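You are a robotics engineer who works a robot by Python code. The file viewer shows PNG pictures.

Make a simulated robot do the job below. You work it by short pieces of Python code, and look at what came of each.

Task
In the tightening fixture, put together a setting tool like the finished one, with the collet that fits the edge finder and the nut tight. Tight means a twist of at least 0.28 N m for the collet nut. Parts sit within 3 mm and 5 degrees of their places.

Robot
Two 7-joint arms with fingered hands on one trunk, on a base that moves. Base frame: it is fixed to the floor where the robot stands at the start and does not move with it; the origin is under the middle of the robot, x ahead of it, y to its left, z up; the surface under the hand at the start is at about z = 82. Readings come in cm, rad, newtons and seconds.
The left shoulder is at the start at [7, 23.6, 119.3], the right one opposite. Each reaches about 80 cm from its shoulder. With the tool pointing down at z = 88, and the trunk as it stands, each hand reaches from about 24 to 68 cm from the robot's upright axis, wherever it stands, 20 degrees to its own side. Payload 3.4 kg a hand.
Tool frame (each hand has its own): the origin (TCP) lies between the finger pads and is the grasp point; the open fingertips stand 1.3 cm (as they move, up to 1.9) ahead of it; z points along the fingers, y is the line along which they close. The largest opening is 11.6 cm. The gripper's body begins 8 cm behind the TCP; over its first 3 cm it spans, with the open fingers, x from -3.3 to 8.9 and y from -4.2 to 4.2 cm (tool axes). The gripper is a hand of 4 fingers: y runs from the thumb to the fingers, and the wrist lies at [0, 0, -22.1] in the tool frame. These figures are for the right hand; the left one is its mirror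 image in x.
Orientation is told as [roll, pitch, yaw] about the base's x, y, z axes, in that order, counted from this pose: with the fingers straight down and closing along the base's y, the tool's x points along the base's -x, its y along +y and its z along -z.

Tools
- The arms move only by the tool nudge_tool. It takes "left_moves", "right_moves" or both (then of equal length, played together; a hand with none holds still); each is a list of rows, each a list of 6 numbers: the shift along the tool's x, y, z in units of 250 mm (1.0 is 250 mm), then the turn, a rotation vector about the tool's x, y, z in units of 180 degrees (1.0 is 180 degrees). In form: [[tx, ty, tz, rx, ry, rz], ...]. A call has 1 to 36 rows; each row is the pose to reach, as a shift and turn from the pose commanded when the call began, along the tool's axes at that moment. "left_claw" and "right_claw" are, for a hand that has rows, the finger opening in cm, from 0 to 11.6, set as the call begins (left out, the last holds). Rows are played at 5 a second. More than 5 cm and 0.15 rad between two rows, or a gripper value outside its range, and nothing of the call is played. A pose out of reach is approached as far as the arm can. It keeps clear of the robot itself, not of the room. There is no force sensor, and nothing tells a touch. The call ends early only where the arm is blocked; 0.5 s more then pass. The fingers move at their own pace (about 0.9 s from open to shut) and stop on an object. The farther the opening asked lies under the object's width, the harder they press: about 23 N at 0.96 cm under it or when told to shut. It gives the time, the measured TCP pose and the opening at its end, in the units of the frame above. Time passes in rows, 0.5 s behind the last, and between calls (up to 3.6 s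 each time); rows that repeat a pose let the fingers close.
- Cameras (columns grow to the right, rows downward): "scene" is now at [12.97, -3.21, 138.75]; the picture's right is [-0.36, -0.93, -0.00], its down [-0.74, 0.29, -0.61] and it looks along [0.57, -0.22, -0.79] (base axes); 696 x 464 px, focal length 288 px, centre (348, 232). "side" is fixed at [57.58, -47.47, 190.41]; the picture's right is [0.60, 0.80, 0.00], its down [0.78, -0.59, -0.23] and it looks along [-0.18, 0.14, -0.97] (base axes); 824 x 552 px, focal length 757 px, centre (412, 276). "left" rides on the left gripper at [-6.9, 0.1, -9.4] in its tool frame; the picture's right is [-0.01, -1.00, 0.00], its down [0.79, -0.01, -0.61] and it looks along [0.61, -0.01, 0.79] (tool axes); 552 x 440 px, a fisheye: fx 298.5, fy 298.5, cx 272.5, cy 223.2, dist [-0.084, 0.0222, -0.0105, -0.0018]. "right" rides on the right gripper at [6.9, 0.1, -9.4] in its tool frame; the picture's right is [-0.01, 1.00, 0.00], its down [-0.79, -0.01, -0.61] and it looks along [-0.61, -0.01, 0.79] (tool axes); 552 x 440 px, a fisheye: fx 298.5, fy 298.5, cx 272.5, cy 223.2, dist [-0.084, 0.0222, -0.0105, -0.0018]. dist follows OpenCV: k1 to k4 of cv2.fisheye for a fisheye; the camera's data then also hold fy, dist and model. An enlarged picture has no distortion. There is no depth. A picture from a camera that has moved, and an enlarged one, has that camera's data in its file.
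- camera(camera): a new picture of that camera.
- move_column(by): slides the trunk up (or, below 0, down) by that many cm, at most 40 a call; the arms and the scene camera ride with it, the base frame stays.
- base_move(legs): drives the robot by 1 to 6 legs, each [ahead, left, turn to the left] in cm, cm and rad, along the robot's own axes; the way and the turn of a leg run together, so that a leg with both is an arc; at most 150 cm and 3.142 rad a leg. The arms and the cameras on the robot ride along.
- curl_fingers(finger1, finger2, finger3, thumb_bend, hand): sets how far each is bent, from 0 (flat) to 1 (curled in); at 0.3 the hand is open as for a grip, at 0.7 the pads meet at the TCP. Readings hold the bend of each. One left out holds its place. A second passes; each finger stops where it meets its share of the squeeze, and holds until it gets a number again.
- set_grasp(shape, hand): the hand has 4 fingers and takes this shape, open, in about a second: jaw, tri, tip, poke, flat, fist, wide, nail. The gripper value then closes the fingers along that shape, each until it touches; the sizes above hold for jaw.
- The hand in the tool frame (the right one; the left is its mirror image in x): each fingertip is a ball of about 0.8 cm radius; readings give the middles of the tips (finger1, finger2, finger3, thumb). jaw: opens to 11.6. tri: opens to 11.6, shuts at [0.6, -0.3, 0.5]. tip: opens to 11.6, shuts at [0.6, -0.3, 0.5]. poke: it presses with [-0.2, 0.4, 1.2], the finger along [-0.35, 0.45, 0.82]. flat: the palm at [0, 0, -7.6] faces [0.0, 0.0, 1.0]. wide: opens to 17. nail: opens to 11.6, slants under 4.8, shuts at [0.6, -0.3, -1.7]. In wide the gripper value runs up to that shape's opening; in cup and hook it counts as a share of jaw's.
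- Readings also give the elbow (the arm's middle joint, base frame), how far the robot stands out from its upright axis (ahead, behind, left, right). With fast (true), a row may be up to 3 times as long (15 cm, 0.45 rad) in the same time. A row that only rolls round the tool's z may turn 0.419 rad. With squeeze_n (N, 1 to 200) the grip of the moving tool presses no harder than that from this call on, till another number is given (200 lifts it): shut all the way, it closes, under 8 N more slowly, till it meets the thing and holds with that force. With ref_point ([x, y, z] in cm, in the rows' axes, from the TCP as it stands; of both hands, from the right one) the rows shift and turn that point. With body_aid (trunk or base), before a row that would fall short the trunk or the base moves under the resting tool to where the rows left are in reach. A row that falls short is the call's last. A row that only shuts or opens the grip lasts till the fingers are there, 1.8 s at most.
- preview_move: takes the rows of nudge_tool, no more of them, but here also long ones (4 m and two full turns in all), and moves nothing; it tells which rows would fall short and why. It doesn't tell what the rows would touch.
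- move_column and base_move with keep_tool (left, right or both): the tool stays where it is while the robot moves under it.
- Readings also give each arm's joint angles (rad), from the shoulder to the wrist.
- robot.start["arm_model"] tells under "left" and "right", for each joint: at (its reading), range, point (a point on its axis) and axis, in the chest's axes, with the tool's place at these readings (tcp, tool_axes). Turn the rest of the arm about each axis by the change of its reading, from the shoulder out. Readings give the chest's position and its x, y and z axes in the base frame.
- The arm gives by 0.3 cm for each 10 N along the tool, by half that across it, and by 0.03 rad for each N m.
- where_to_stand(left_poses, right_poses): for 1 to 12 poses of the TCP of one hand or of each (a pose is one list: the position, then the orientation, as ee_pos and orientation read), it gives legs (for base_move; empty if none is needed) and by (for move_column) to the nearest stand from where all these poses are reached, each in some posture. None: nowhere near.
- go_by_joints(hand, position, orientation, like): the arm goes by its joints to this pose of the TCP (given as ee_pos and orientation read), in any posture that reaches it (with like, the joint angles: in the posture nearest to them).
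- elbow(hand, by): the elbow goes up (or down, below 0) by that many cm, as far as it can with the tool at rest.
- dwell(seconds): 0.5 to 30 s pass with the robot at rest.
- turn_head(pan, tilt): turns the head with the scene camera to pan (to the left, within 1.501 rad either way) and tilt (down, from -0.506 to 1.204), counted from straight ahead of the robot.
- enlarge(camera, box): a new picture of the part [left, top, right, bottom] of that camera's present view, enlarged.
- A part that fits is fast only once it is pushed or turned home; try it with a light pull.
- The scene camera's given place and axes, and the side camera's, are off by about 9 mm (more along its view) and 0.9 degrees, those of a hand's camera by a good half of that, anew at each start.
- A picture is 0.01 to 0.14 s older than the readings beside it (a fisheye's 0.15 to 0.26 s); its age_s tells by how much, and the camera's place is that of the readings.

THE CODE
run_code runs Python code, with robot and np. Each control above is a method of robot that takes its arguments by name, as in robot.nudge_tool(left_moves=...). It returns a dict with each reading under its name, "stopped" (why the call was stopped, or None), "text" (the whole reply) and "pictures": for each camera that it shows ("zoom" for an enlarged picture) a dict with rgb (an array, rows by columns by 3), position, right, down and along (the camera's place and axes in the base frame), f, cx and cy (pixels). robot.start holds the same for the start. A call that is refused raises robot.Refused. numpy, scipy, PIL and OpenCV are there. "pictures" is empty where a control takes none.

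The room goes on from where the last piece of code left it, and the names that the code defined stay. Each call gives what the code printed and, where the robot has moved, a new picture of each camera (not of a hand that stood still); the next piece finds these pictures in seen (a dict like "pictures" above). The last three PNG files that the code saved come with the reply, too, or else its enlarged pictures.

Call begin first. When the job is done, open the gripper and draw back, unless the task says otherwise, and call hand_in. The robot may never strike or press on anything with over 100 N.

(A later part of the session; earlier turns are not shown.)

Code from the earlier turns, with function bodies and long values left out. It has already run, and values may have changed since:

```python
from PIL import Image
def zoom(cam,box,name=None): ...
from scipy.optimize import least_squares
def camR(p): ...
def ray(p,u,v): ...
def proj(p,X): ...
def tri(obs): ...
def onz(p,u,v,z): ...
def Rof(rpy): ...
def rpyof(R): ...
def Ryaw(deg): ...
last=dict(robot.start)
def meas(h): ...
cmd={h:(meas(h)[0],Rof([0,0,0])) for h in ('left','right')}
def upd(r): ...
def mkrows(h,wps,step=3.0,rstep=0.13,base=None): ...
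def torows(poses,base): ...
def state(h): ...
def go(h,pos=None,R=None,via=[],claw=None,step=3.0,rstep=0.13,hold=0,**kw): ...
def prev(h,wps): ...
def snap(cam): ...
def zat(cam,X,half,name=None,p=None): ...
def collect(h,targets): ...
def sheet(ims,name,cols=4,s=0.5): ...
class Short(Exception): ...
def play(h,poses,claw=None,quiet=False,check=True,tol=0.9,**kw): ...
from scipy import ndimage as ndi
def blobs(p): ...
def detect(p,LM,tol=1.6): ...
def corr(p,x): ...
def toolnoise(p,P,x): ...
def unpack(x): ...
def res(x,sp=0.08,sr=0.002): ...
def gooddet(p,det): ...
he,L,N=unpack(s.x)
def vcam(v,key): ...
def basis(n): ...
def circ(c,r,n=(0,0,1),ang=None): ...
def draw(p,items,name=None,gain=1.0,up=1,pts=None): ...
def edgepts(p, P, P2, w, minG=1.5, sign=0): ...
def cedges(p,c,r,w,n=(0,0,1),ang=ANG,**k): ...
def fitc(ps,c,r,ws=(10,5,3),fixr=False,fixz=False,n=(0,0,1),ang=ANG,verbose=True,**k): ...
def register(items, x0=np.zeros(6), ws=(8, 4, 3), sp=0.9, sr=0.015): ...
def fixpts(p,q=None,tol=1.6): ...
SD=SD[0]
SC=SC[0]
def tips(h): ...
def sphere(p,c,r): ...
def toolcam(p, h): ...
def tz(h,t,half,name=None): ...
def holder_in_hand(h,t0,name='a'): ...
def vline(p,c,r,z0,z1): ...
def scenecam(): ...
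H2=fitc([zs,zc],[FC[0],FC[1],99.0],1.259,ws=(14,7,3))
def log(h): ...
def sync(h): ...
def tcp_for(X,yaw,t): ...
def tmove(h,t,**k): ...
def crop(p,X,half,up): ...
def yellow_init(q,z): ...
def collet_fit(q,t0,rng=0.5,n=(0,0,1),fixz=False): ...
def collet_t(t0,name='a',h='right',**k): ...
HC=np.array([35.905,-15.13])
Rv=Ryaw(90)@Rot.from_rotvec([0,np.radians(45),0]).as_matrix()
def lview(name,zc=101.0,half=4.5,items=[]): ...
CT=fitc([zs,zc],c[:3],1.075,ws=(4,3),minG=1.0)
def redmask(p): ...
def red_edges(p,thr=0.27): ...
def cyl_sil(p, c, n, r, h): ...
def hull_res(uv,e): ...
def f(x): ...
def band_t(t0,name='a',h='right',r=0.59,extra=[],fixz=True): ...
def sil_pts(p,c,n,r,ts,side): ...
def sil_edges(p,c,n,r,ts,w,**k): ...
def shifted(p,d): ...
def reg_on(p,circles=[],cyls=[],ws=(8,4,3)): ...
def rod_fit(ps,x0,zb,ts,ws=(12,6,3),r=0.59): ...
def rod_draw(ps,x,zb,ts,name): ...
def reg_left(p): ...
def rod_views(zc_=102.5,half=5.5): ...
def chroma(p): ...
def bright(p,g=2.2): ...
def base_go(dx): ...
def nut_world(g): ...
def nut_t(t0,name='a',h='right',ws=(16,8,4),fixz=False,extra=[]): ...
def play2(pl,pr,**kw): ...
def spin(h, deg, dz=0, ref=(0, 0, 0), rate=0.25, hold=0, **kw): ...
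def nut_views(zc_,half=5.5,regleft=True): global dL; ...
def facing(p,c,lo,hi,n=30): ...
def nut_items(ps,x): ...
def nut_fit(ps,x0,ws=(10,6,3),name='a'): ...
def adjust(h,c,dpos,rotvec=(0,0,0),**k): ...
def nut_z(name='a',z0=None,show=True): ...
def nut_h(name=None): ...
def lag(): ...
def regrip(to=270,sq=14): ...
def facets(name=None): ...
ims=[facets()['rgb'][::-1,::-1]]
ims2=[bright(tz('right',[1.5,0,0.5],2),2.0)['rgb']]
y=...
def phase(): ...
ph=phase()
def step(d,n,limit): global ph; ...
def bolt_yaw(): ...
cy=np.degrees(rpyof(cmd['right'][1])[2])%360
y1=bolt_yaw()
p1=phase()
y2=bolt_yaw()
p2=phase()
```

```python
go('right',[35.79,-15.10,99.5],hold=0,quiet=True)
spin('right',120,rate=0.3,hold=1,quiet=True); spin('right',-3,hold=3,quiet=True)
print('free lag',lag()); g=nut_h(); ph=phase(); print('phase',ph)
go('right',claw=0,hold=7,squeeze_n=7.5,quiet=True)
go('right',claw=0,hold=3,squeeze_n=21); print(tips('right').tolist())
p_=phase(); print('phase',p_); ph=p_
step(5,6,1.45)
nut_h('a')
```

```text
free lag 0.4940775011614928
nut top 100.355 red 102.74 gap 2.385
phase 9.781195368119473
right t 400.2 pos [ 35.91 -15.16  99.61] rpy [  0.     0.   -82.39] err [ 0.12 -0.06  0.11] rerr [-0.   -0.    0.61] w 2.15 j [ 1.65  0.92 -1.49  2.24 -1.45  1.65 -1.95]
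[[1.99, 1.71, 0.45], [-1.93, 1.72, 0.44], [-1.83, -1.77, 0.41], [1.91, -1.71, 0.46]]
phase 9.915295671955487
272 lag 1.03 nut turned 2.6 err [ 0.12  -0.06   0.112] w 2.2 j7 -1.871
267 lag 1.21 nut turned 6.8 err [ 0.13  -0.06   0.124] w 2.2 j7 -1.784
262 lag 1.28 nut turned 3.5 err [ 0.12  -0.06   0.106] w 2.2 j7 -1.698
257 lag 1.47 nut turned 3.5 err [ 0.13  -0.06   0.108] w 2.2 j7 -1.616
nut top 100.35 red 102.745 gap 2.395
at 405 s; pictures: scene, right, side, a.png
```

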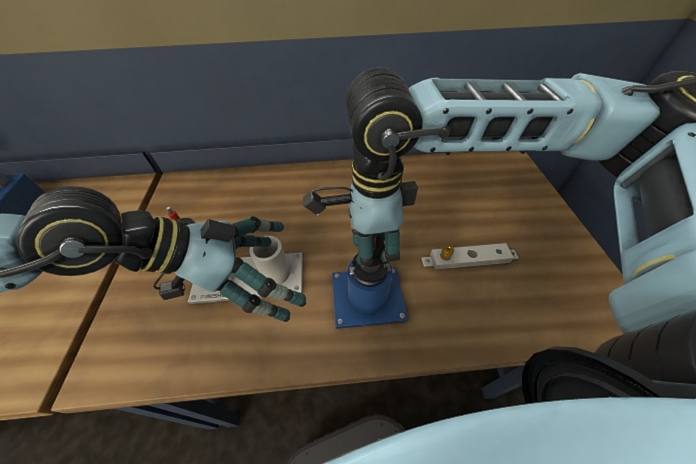

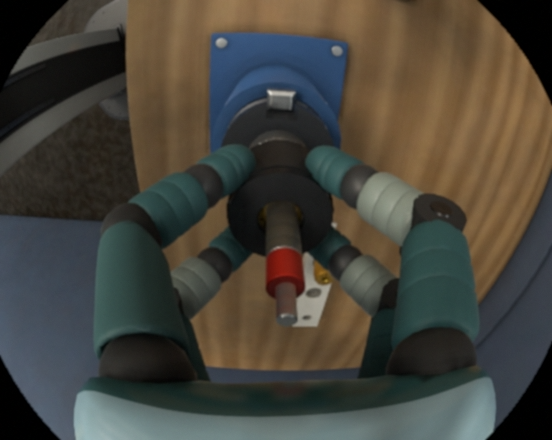

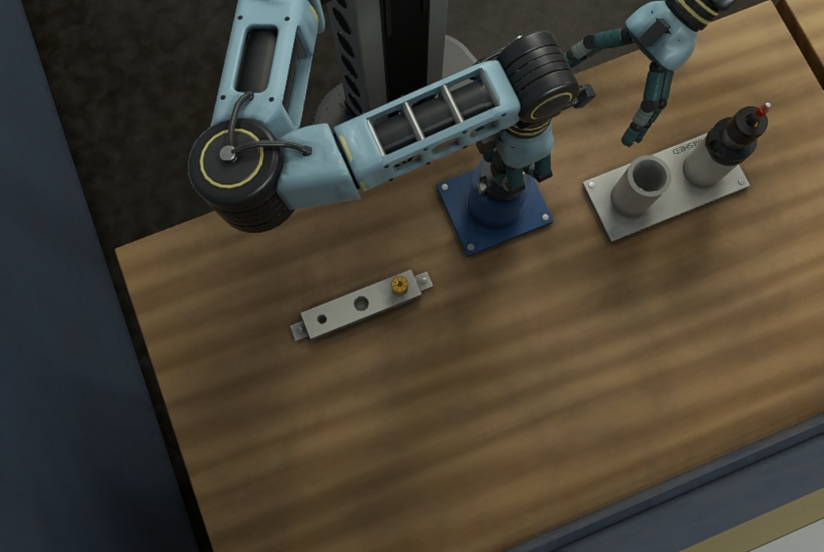

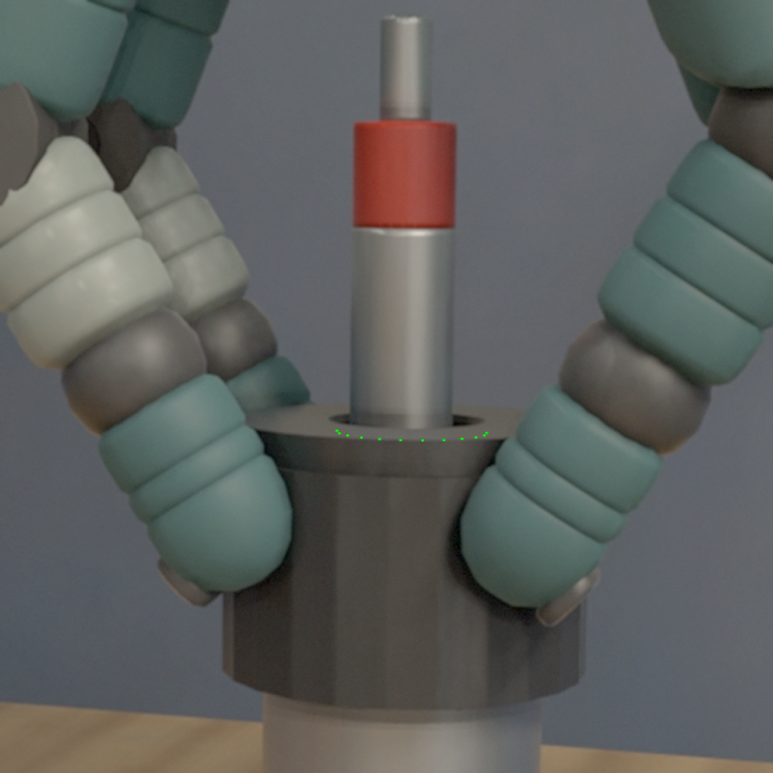

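```python
def bolt_yaw(a,b):
    P,R=meas('right'); pts={}
    for k in (a,b):
        z=zat('right',L[k],2.0); qw=corr(z,he['right']); d=detect(qw,{k:L[k]},tol=0.8)[k]
        pts[k]=onz(toolcam(z,'right'),d[0],d[1],P[2]-L[k][2])
    v=pts[a]-pts[b]; w=L[a]-L[b]
    return (np.degrees(np.arctan2(w[1],w[0])-np.arctan2(v[1],-v[0])))%360, np.linalg.norm(v)
y1=bolt_yaw('nl','fl'); p1=phase(); l1=lag(); print('loaded',y1,p1,l1)
go('right',claw=6.0,hold=7)
y2=bolt_yaw('nl','fl'); p2=phase(); print('free',y2,p2,lag(),'spring-back',y1[0]-y2[0],'->',np.radians(y1[0]-y2[0])/0.03,'N m')
nut_h('a')
q=bright(tz('right',[3,0,6.0],2.5),1.6); draw(q,[],'b',up=1.5)
```

```text
loaded (np.float64(258.6194496609179), np.float64(9.973730254459168)) 8.254074632516954 1.4717620260518303
right t 407.3 pos [ 36.03 -15.2   99.72] rpy [  -0.23   -0.06 -102.56] err [ 0.24  -0.1    0.228] rerr [-0.01  0.24  0.44] w 5.98 j [ 1.65  0.92 -1.49  2.24 -1.44  1.66 -1.6 ]
free (np.float64(257.5224377113652), np.float64(10.000578706314693)) 9.008607910111088 0.4404394559033033 spring-back 1.097011949552666 -> 0.6382156817805319 N m
nut top 100.36 red 102.745 gap 2.385
at 407 s; pictures: scene, right, side, a.png, b.png
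```

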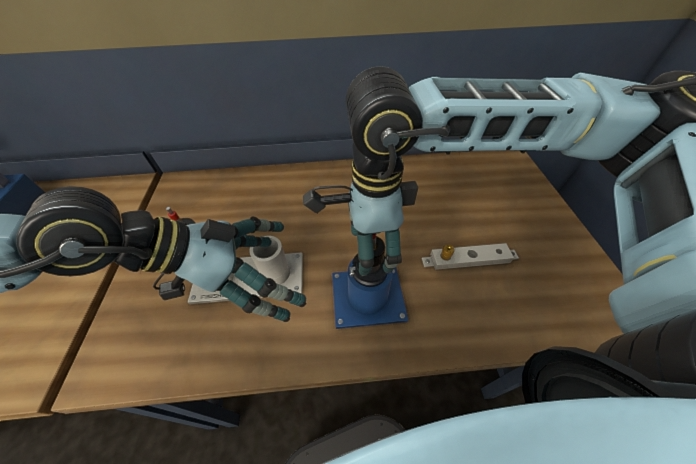

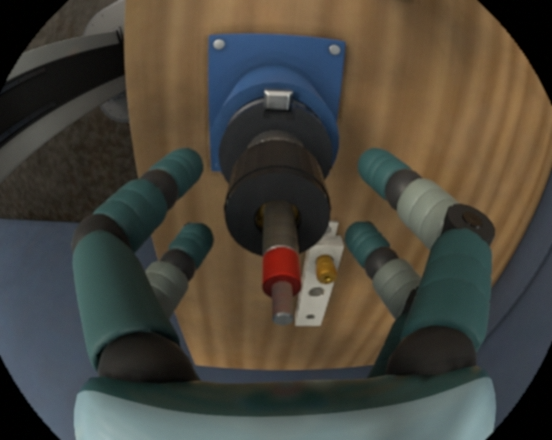

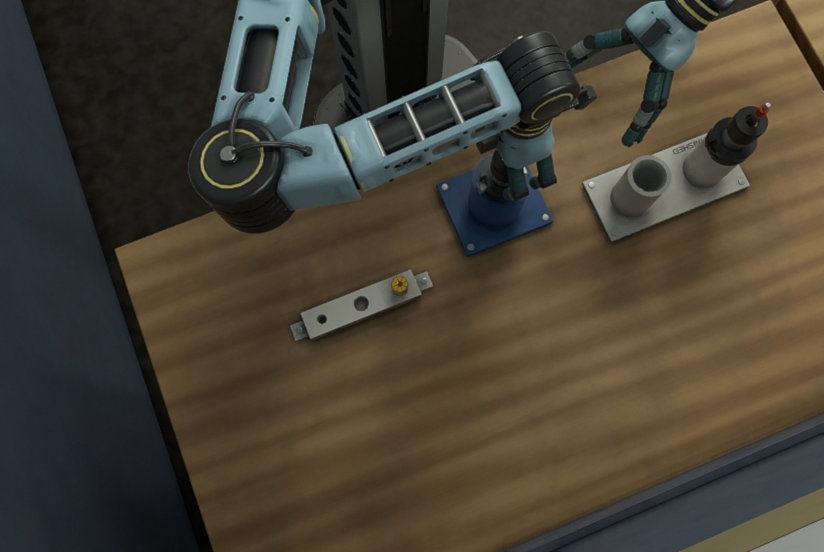

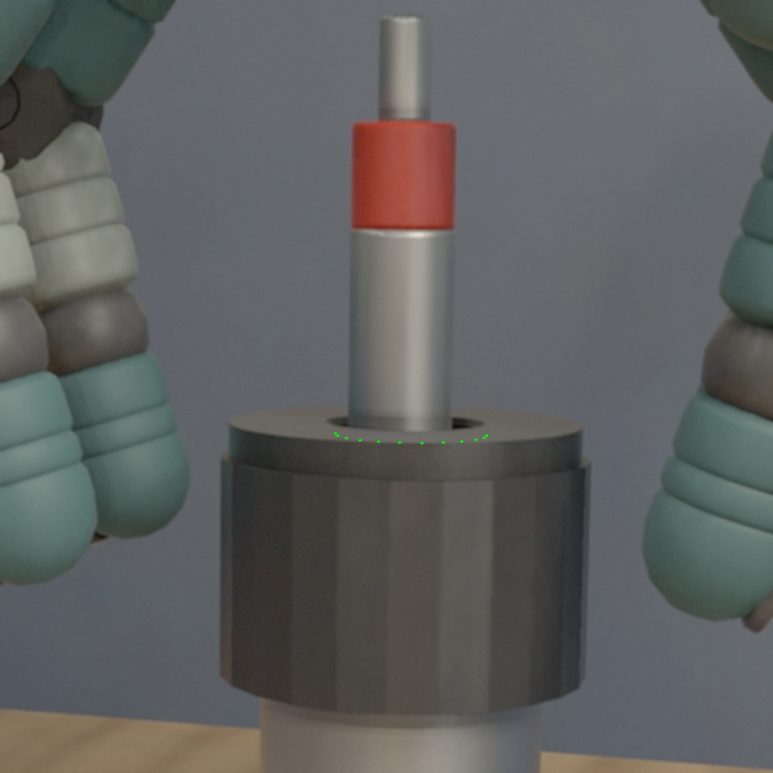

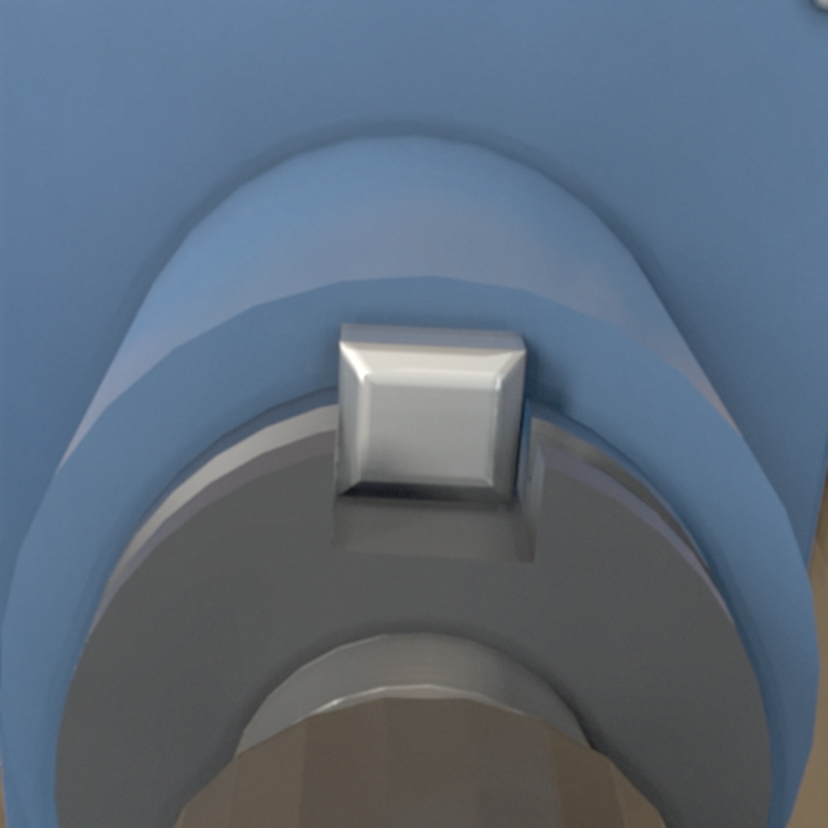

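```python
go('right',cmd['right'][0]+[0,0,12],step=1.5,hold=0)
spin('right',-150,rate=0.3,quiet=True)
go('right',[36,-42,113],30,claw=11.6,squeeze_n=200)
pl=corr(zat('left',[CT[0],CT[1],98.5],8),he['left']); Image.fromarray(draw(pl,[],None,gain=1.5,up=1.3)[::-1,::-1]).save('c.png')
go('left',[34,3,108],Rv); go('left',[30,26,118],Rv)
robot.dwell(seconds=2)
res_={}
ims=[]
for nm,c in (('new',HC),('finished',np.array([50.9,12.75]))):
    zs=corr(zat('side',[c[0],c[1],99],6),SD); zc=corr(zat('scene',[c[0],c[1],99],8),SC)
    pp=[bright(zs,1.8),bright(zc,1.8)]
    fl=fitc(pp,[c[0],c[1],95.0],3.14,ws=(8,4,3),verbose=False,fixr=True)
    nt=fitc(pp,[c[0],c[1],100.53],1.99,ws=(5,3),verbose=False,fixr=True)
    tp=fitc(pp,[c[0],c[1],105.1],0.27,ws=(8,4,3),verbose=False,fixr=True)
    print(nm,'flange',fl[:3],'nut top',nt[:3],'tip',tp[:3],'| nut-flange',round(nt[2]-fl[2],2),'tip-flange',round(tp[2]-fl[2],2))
    ims+=[draw(p,[circ(a[:3],a[3]) for a in(fl,nt,tp)]) for p in pp]
sheet(ims,'a',cols=2,s=0.9)
```

```text
right t 409.6 pos [ 35.98 -15.23 111.65] rpy [  -0.23   -0.06 -102.56] err [ 0.19  -0.13   0.158] rerr [-0.01  0.24  0.44] w 5.98 j [ 1.9   0.85 -1.36  2.07 -1.14  1.85 -1.62]
right t 414.9 pos [ 36.17 -42.06 113.25] rpy [ 0.06  0.   30.37] err [ 0.17 -0.06  0.25] rerr [0.05 0.03 0.37] w 11.58 j [ 2.85  1.46 -2.34  1.87 -1.3   2.02  1.47]
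left t 416.2 pos [ 33.78   3.17 108.23] rpy [ 0.17 44.81 90.07] err [-0.22  0.17  0.23] rerr [ 0.19  0.12 -0.05] w 11.51 j [ 1.95  1.09 -1.71  2.33 -1.    0.86  1.12]
left t 418.5 pos [ 29.78  26.11 118.21] rpy [ 0.06 44.98 90.07] err [-0.22  0.11  0.21] rerr [0.02 0.04 0.03] w 11.51 j [ 2.04  1.7  -1.42  2.11 -0.6   1.66  0.72]
new flange [ 35.896 -15.136  94.939] nut top [ 35.891 -15.185 100.463] tip [ 35.966 -15.107 105.049] | nut-flange 5.52 tip-flange 10.11
finished flange [50.937 12.753 95.   ] nut top [ 50.881  12.695 100.684] tip [ 50.94   12.797 105.105] | nut-flange 5.68 tip-flange 10.11
at 421 s; pictures: scene, right, left, side, c.png, a.png
```

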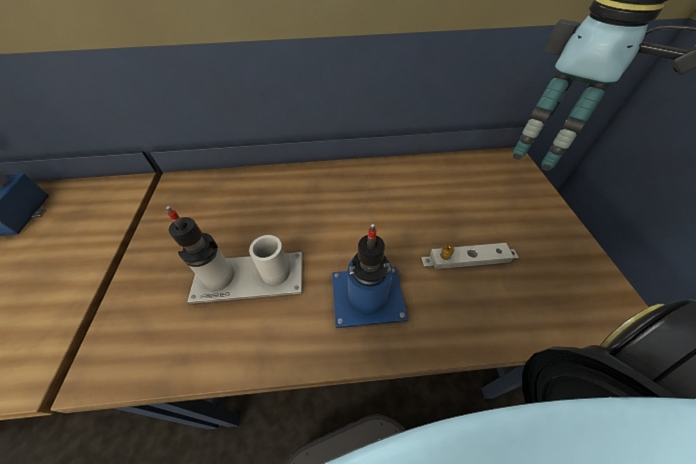

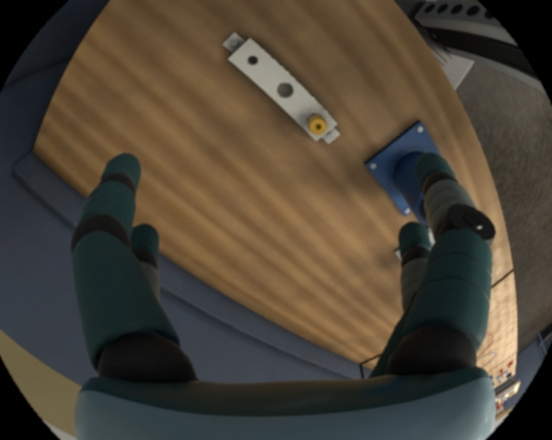

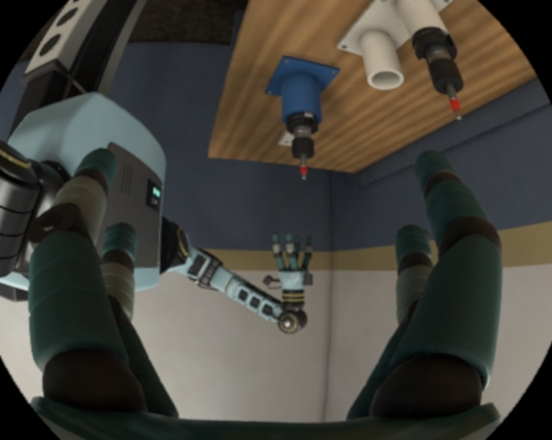

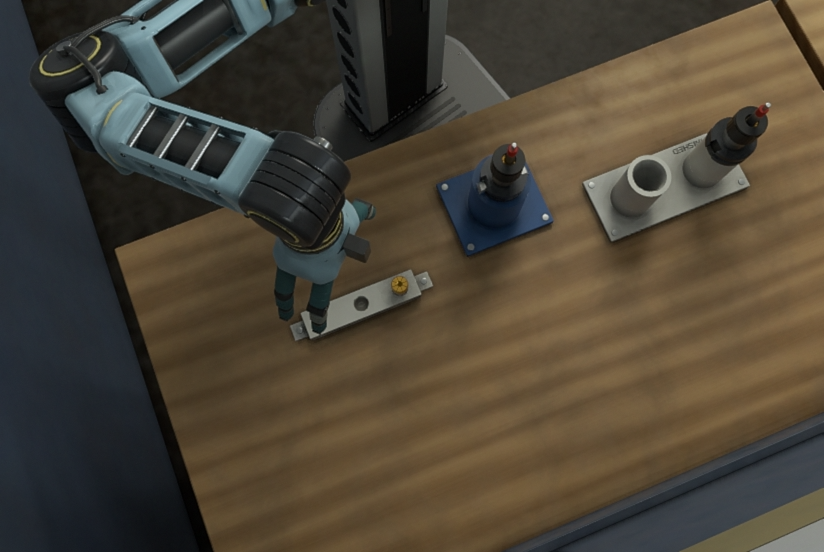

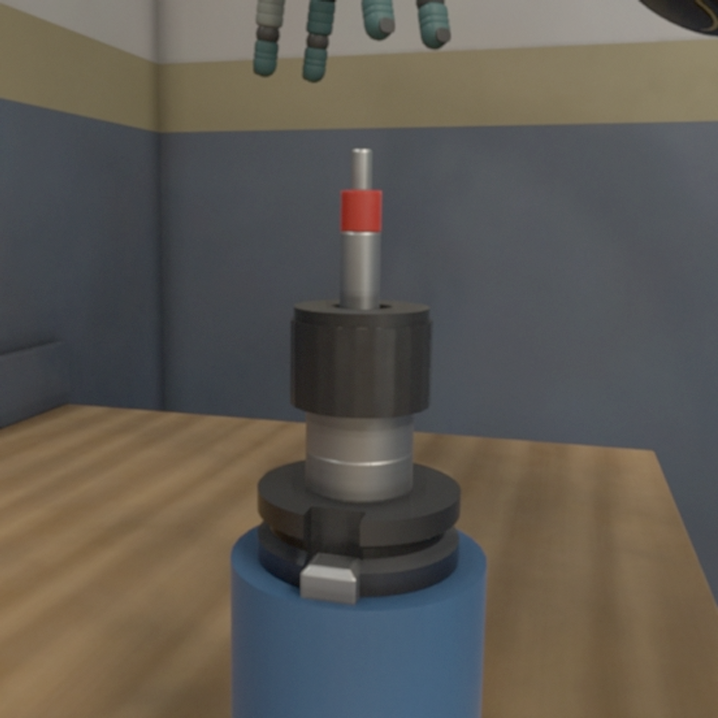

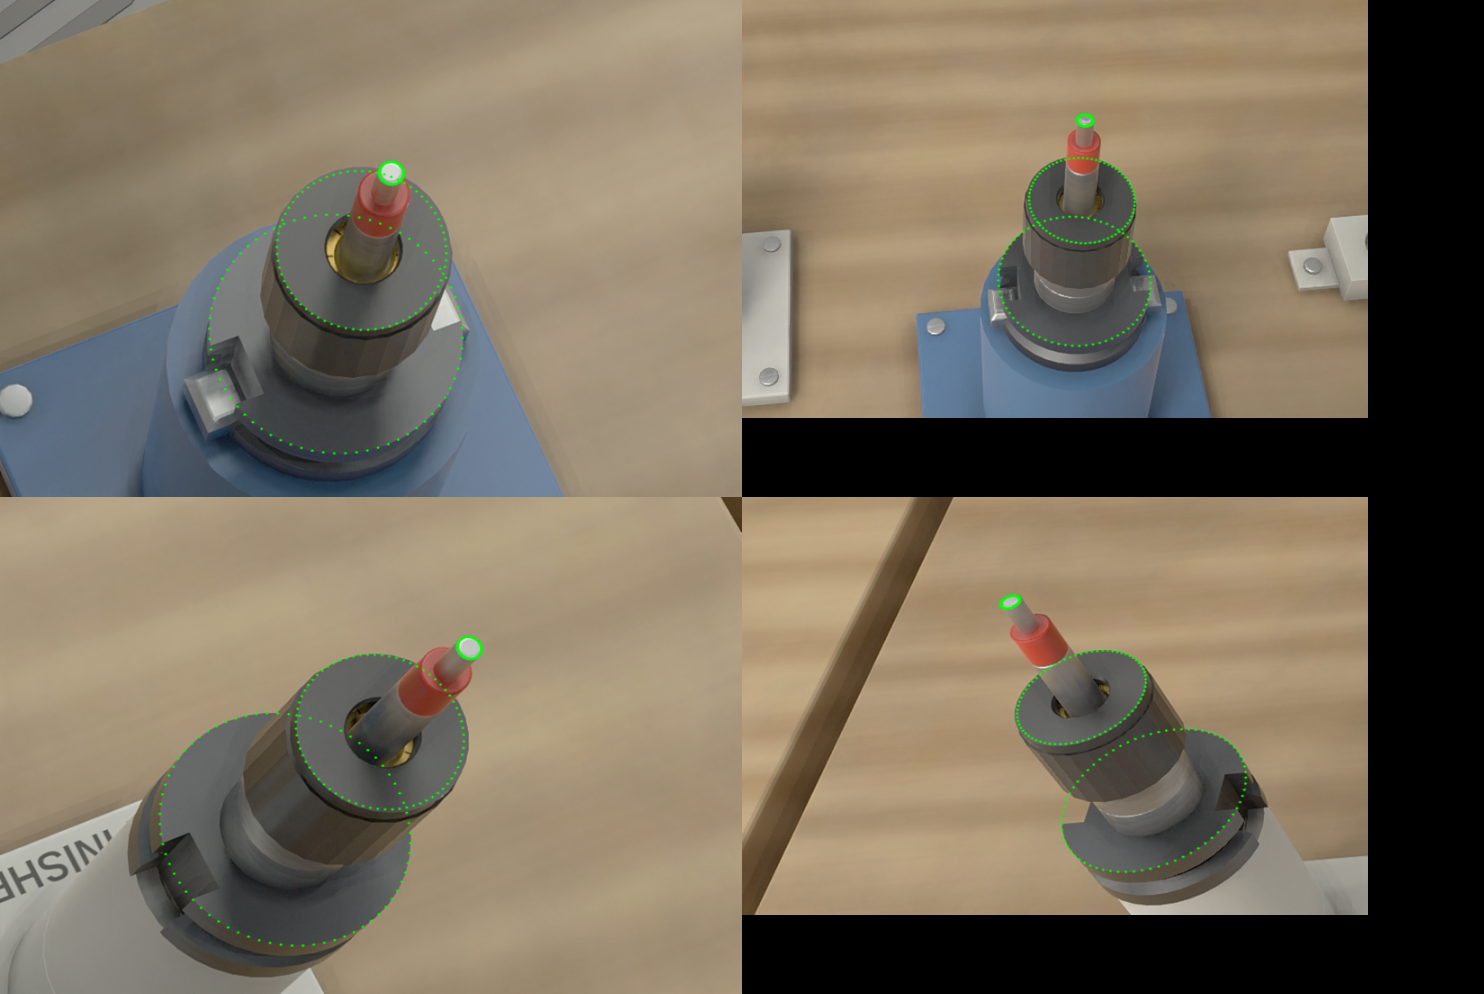

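Request:
hand_in()

```text
Handed in.
```

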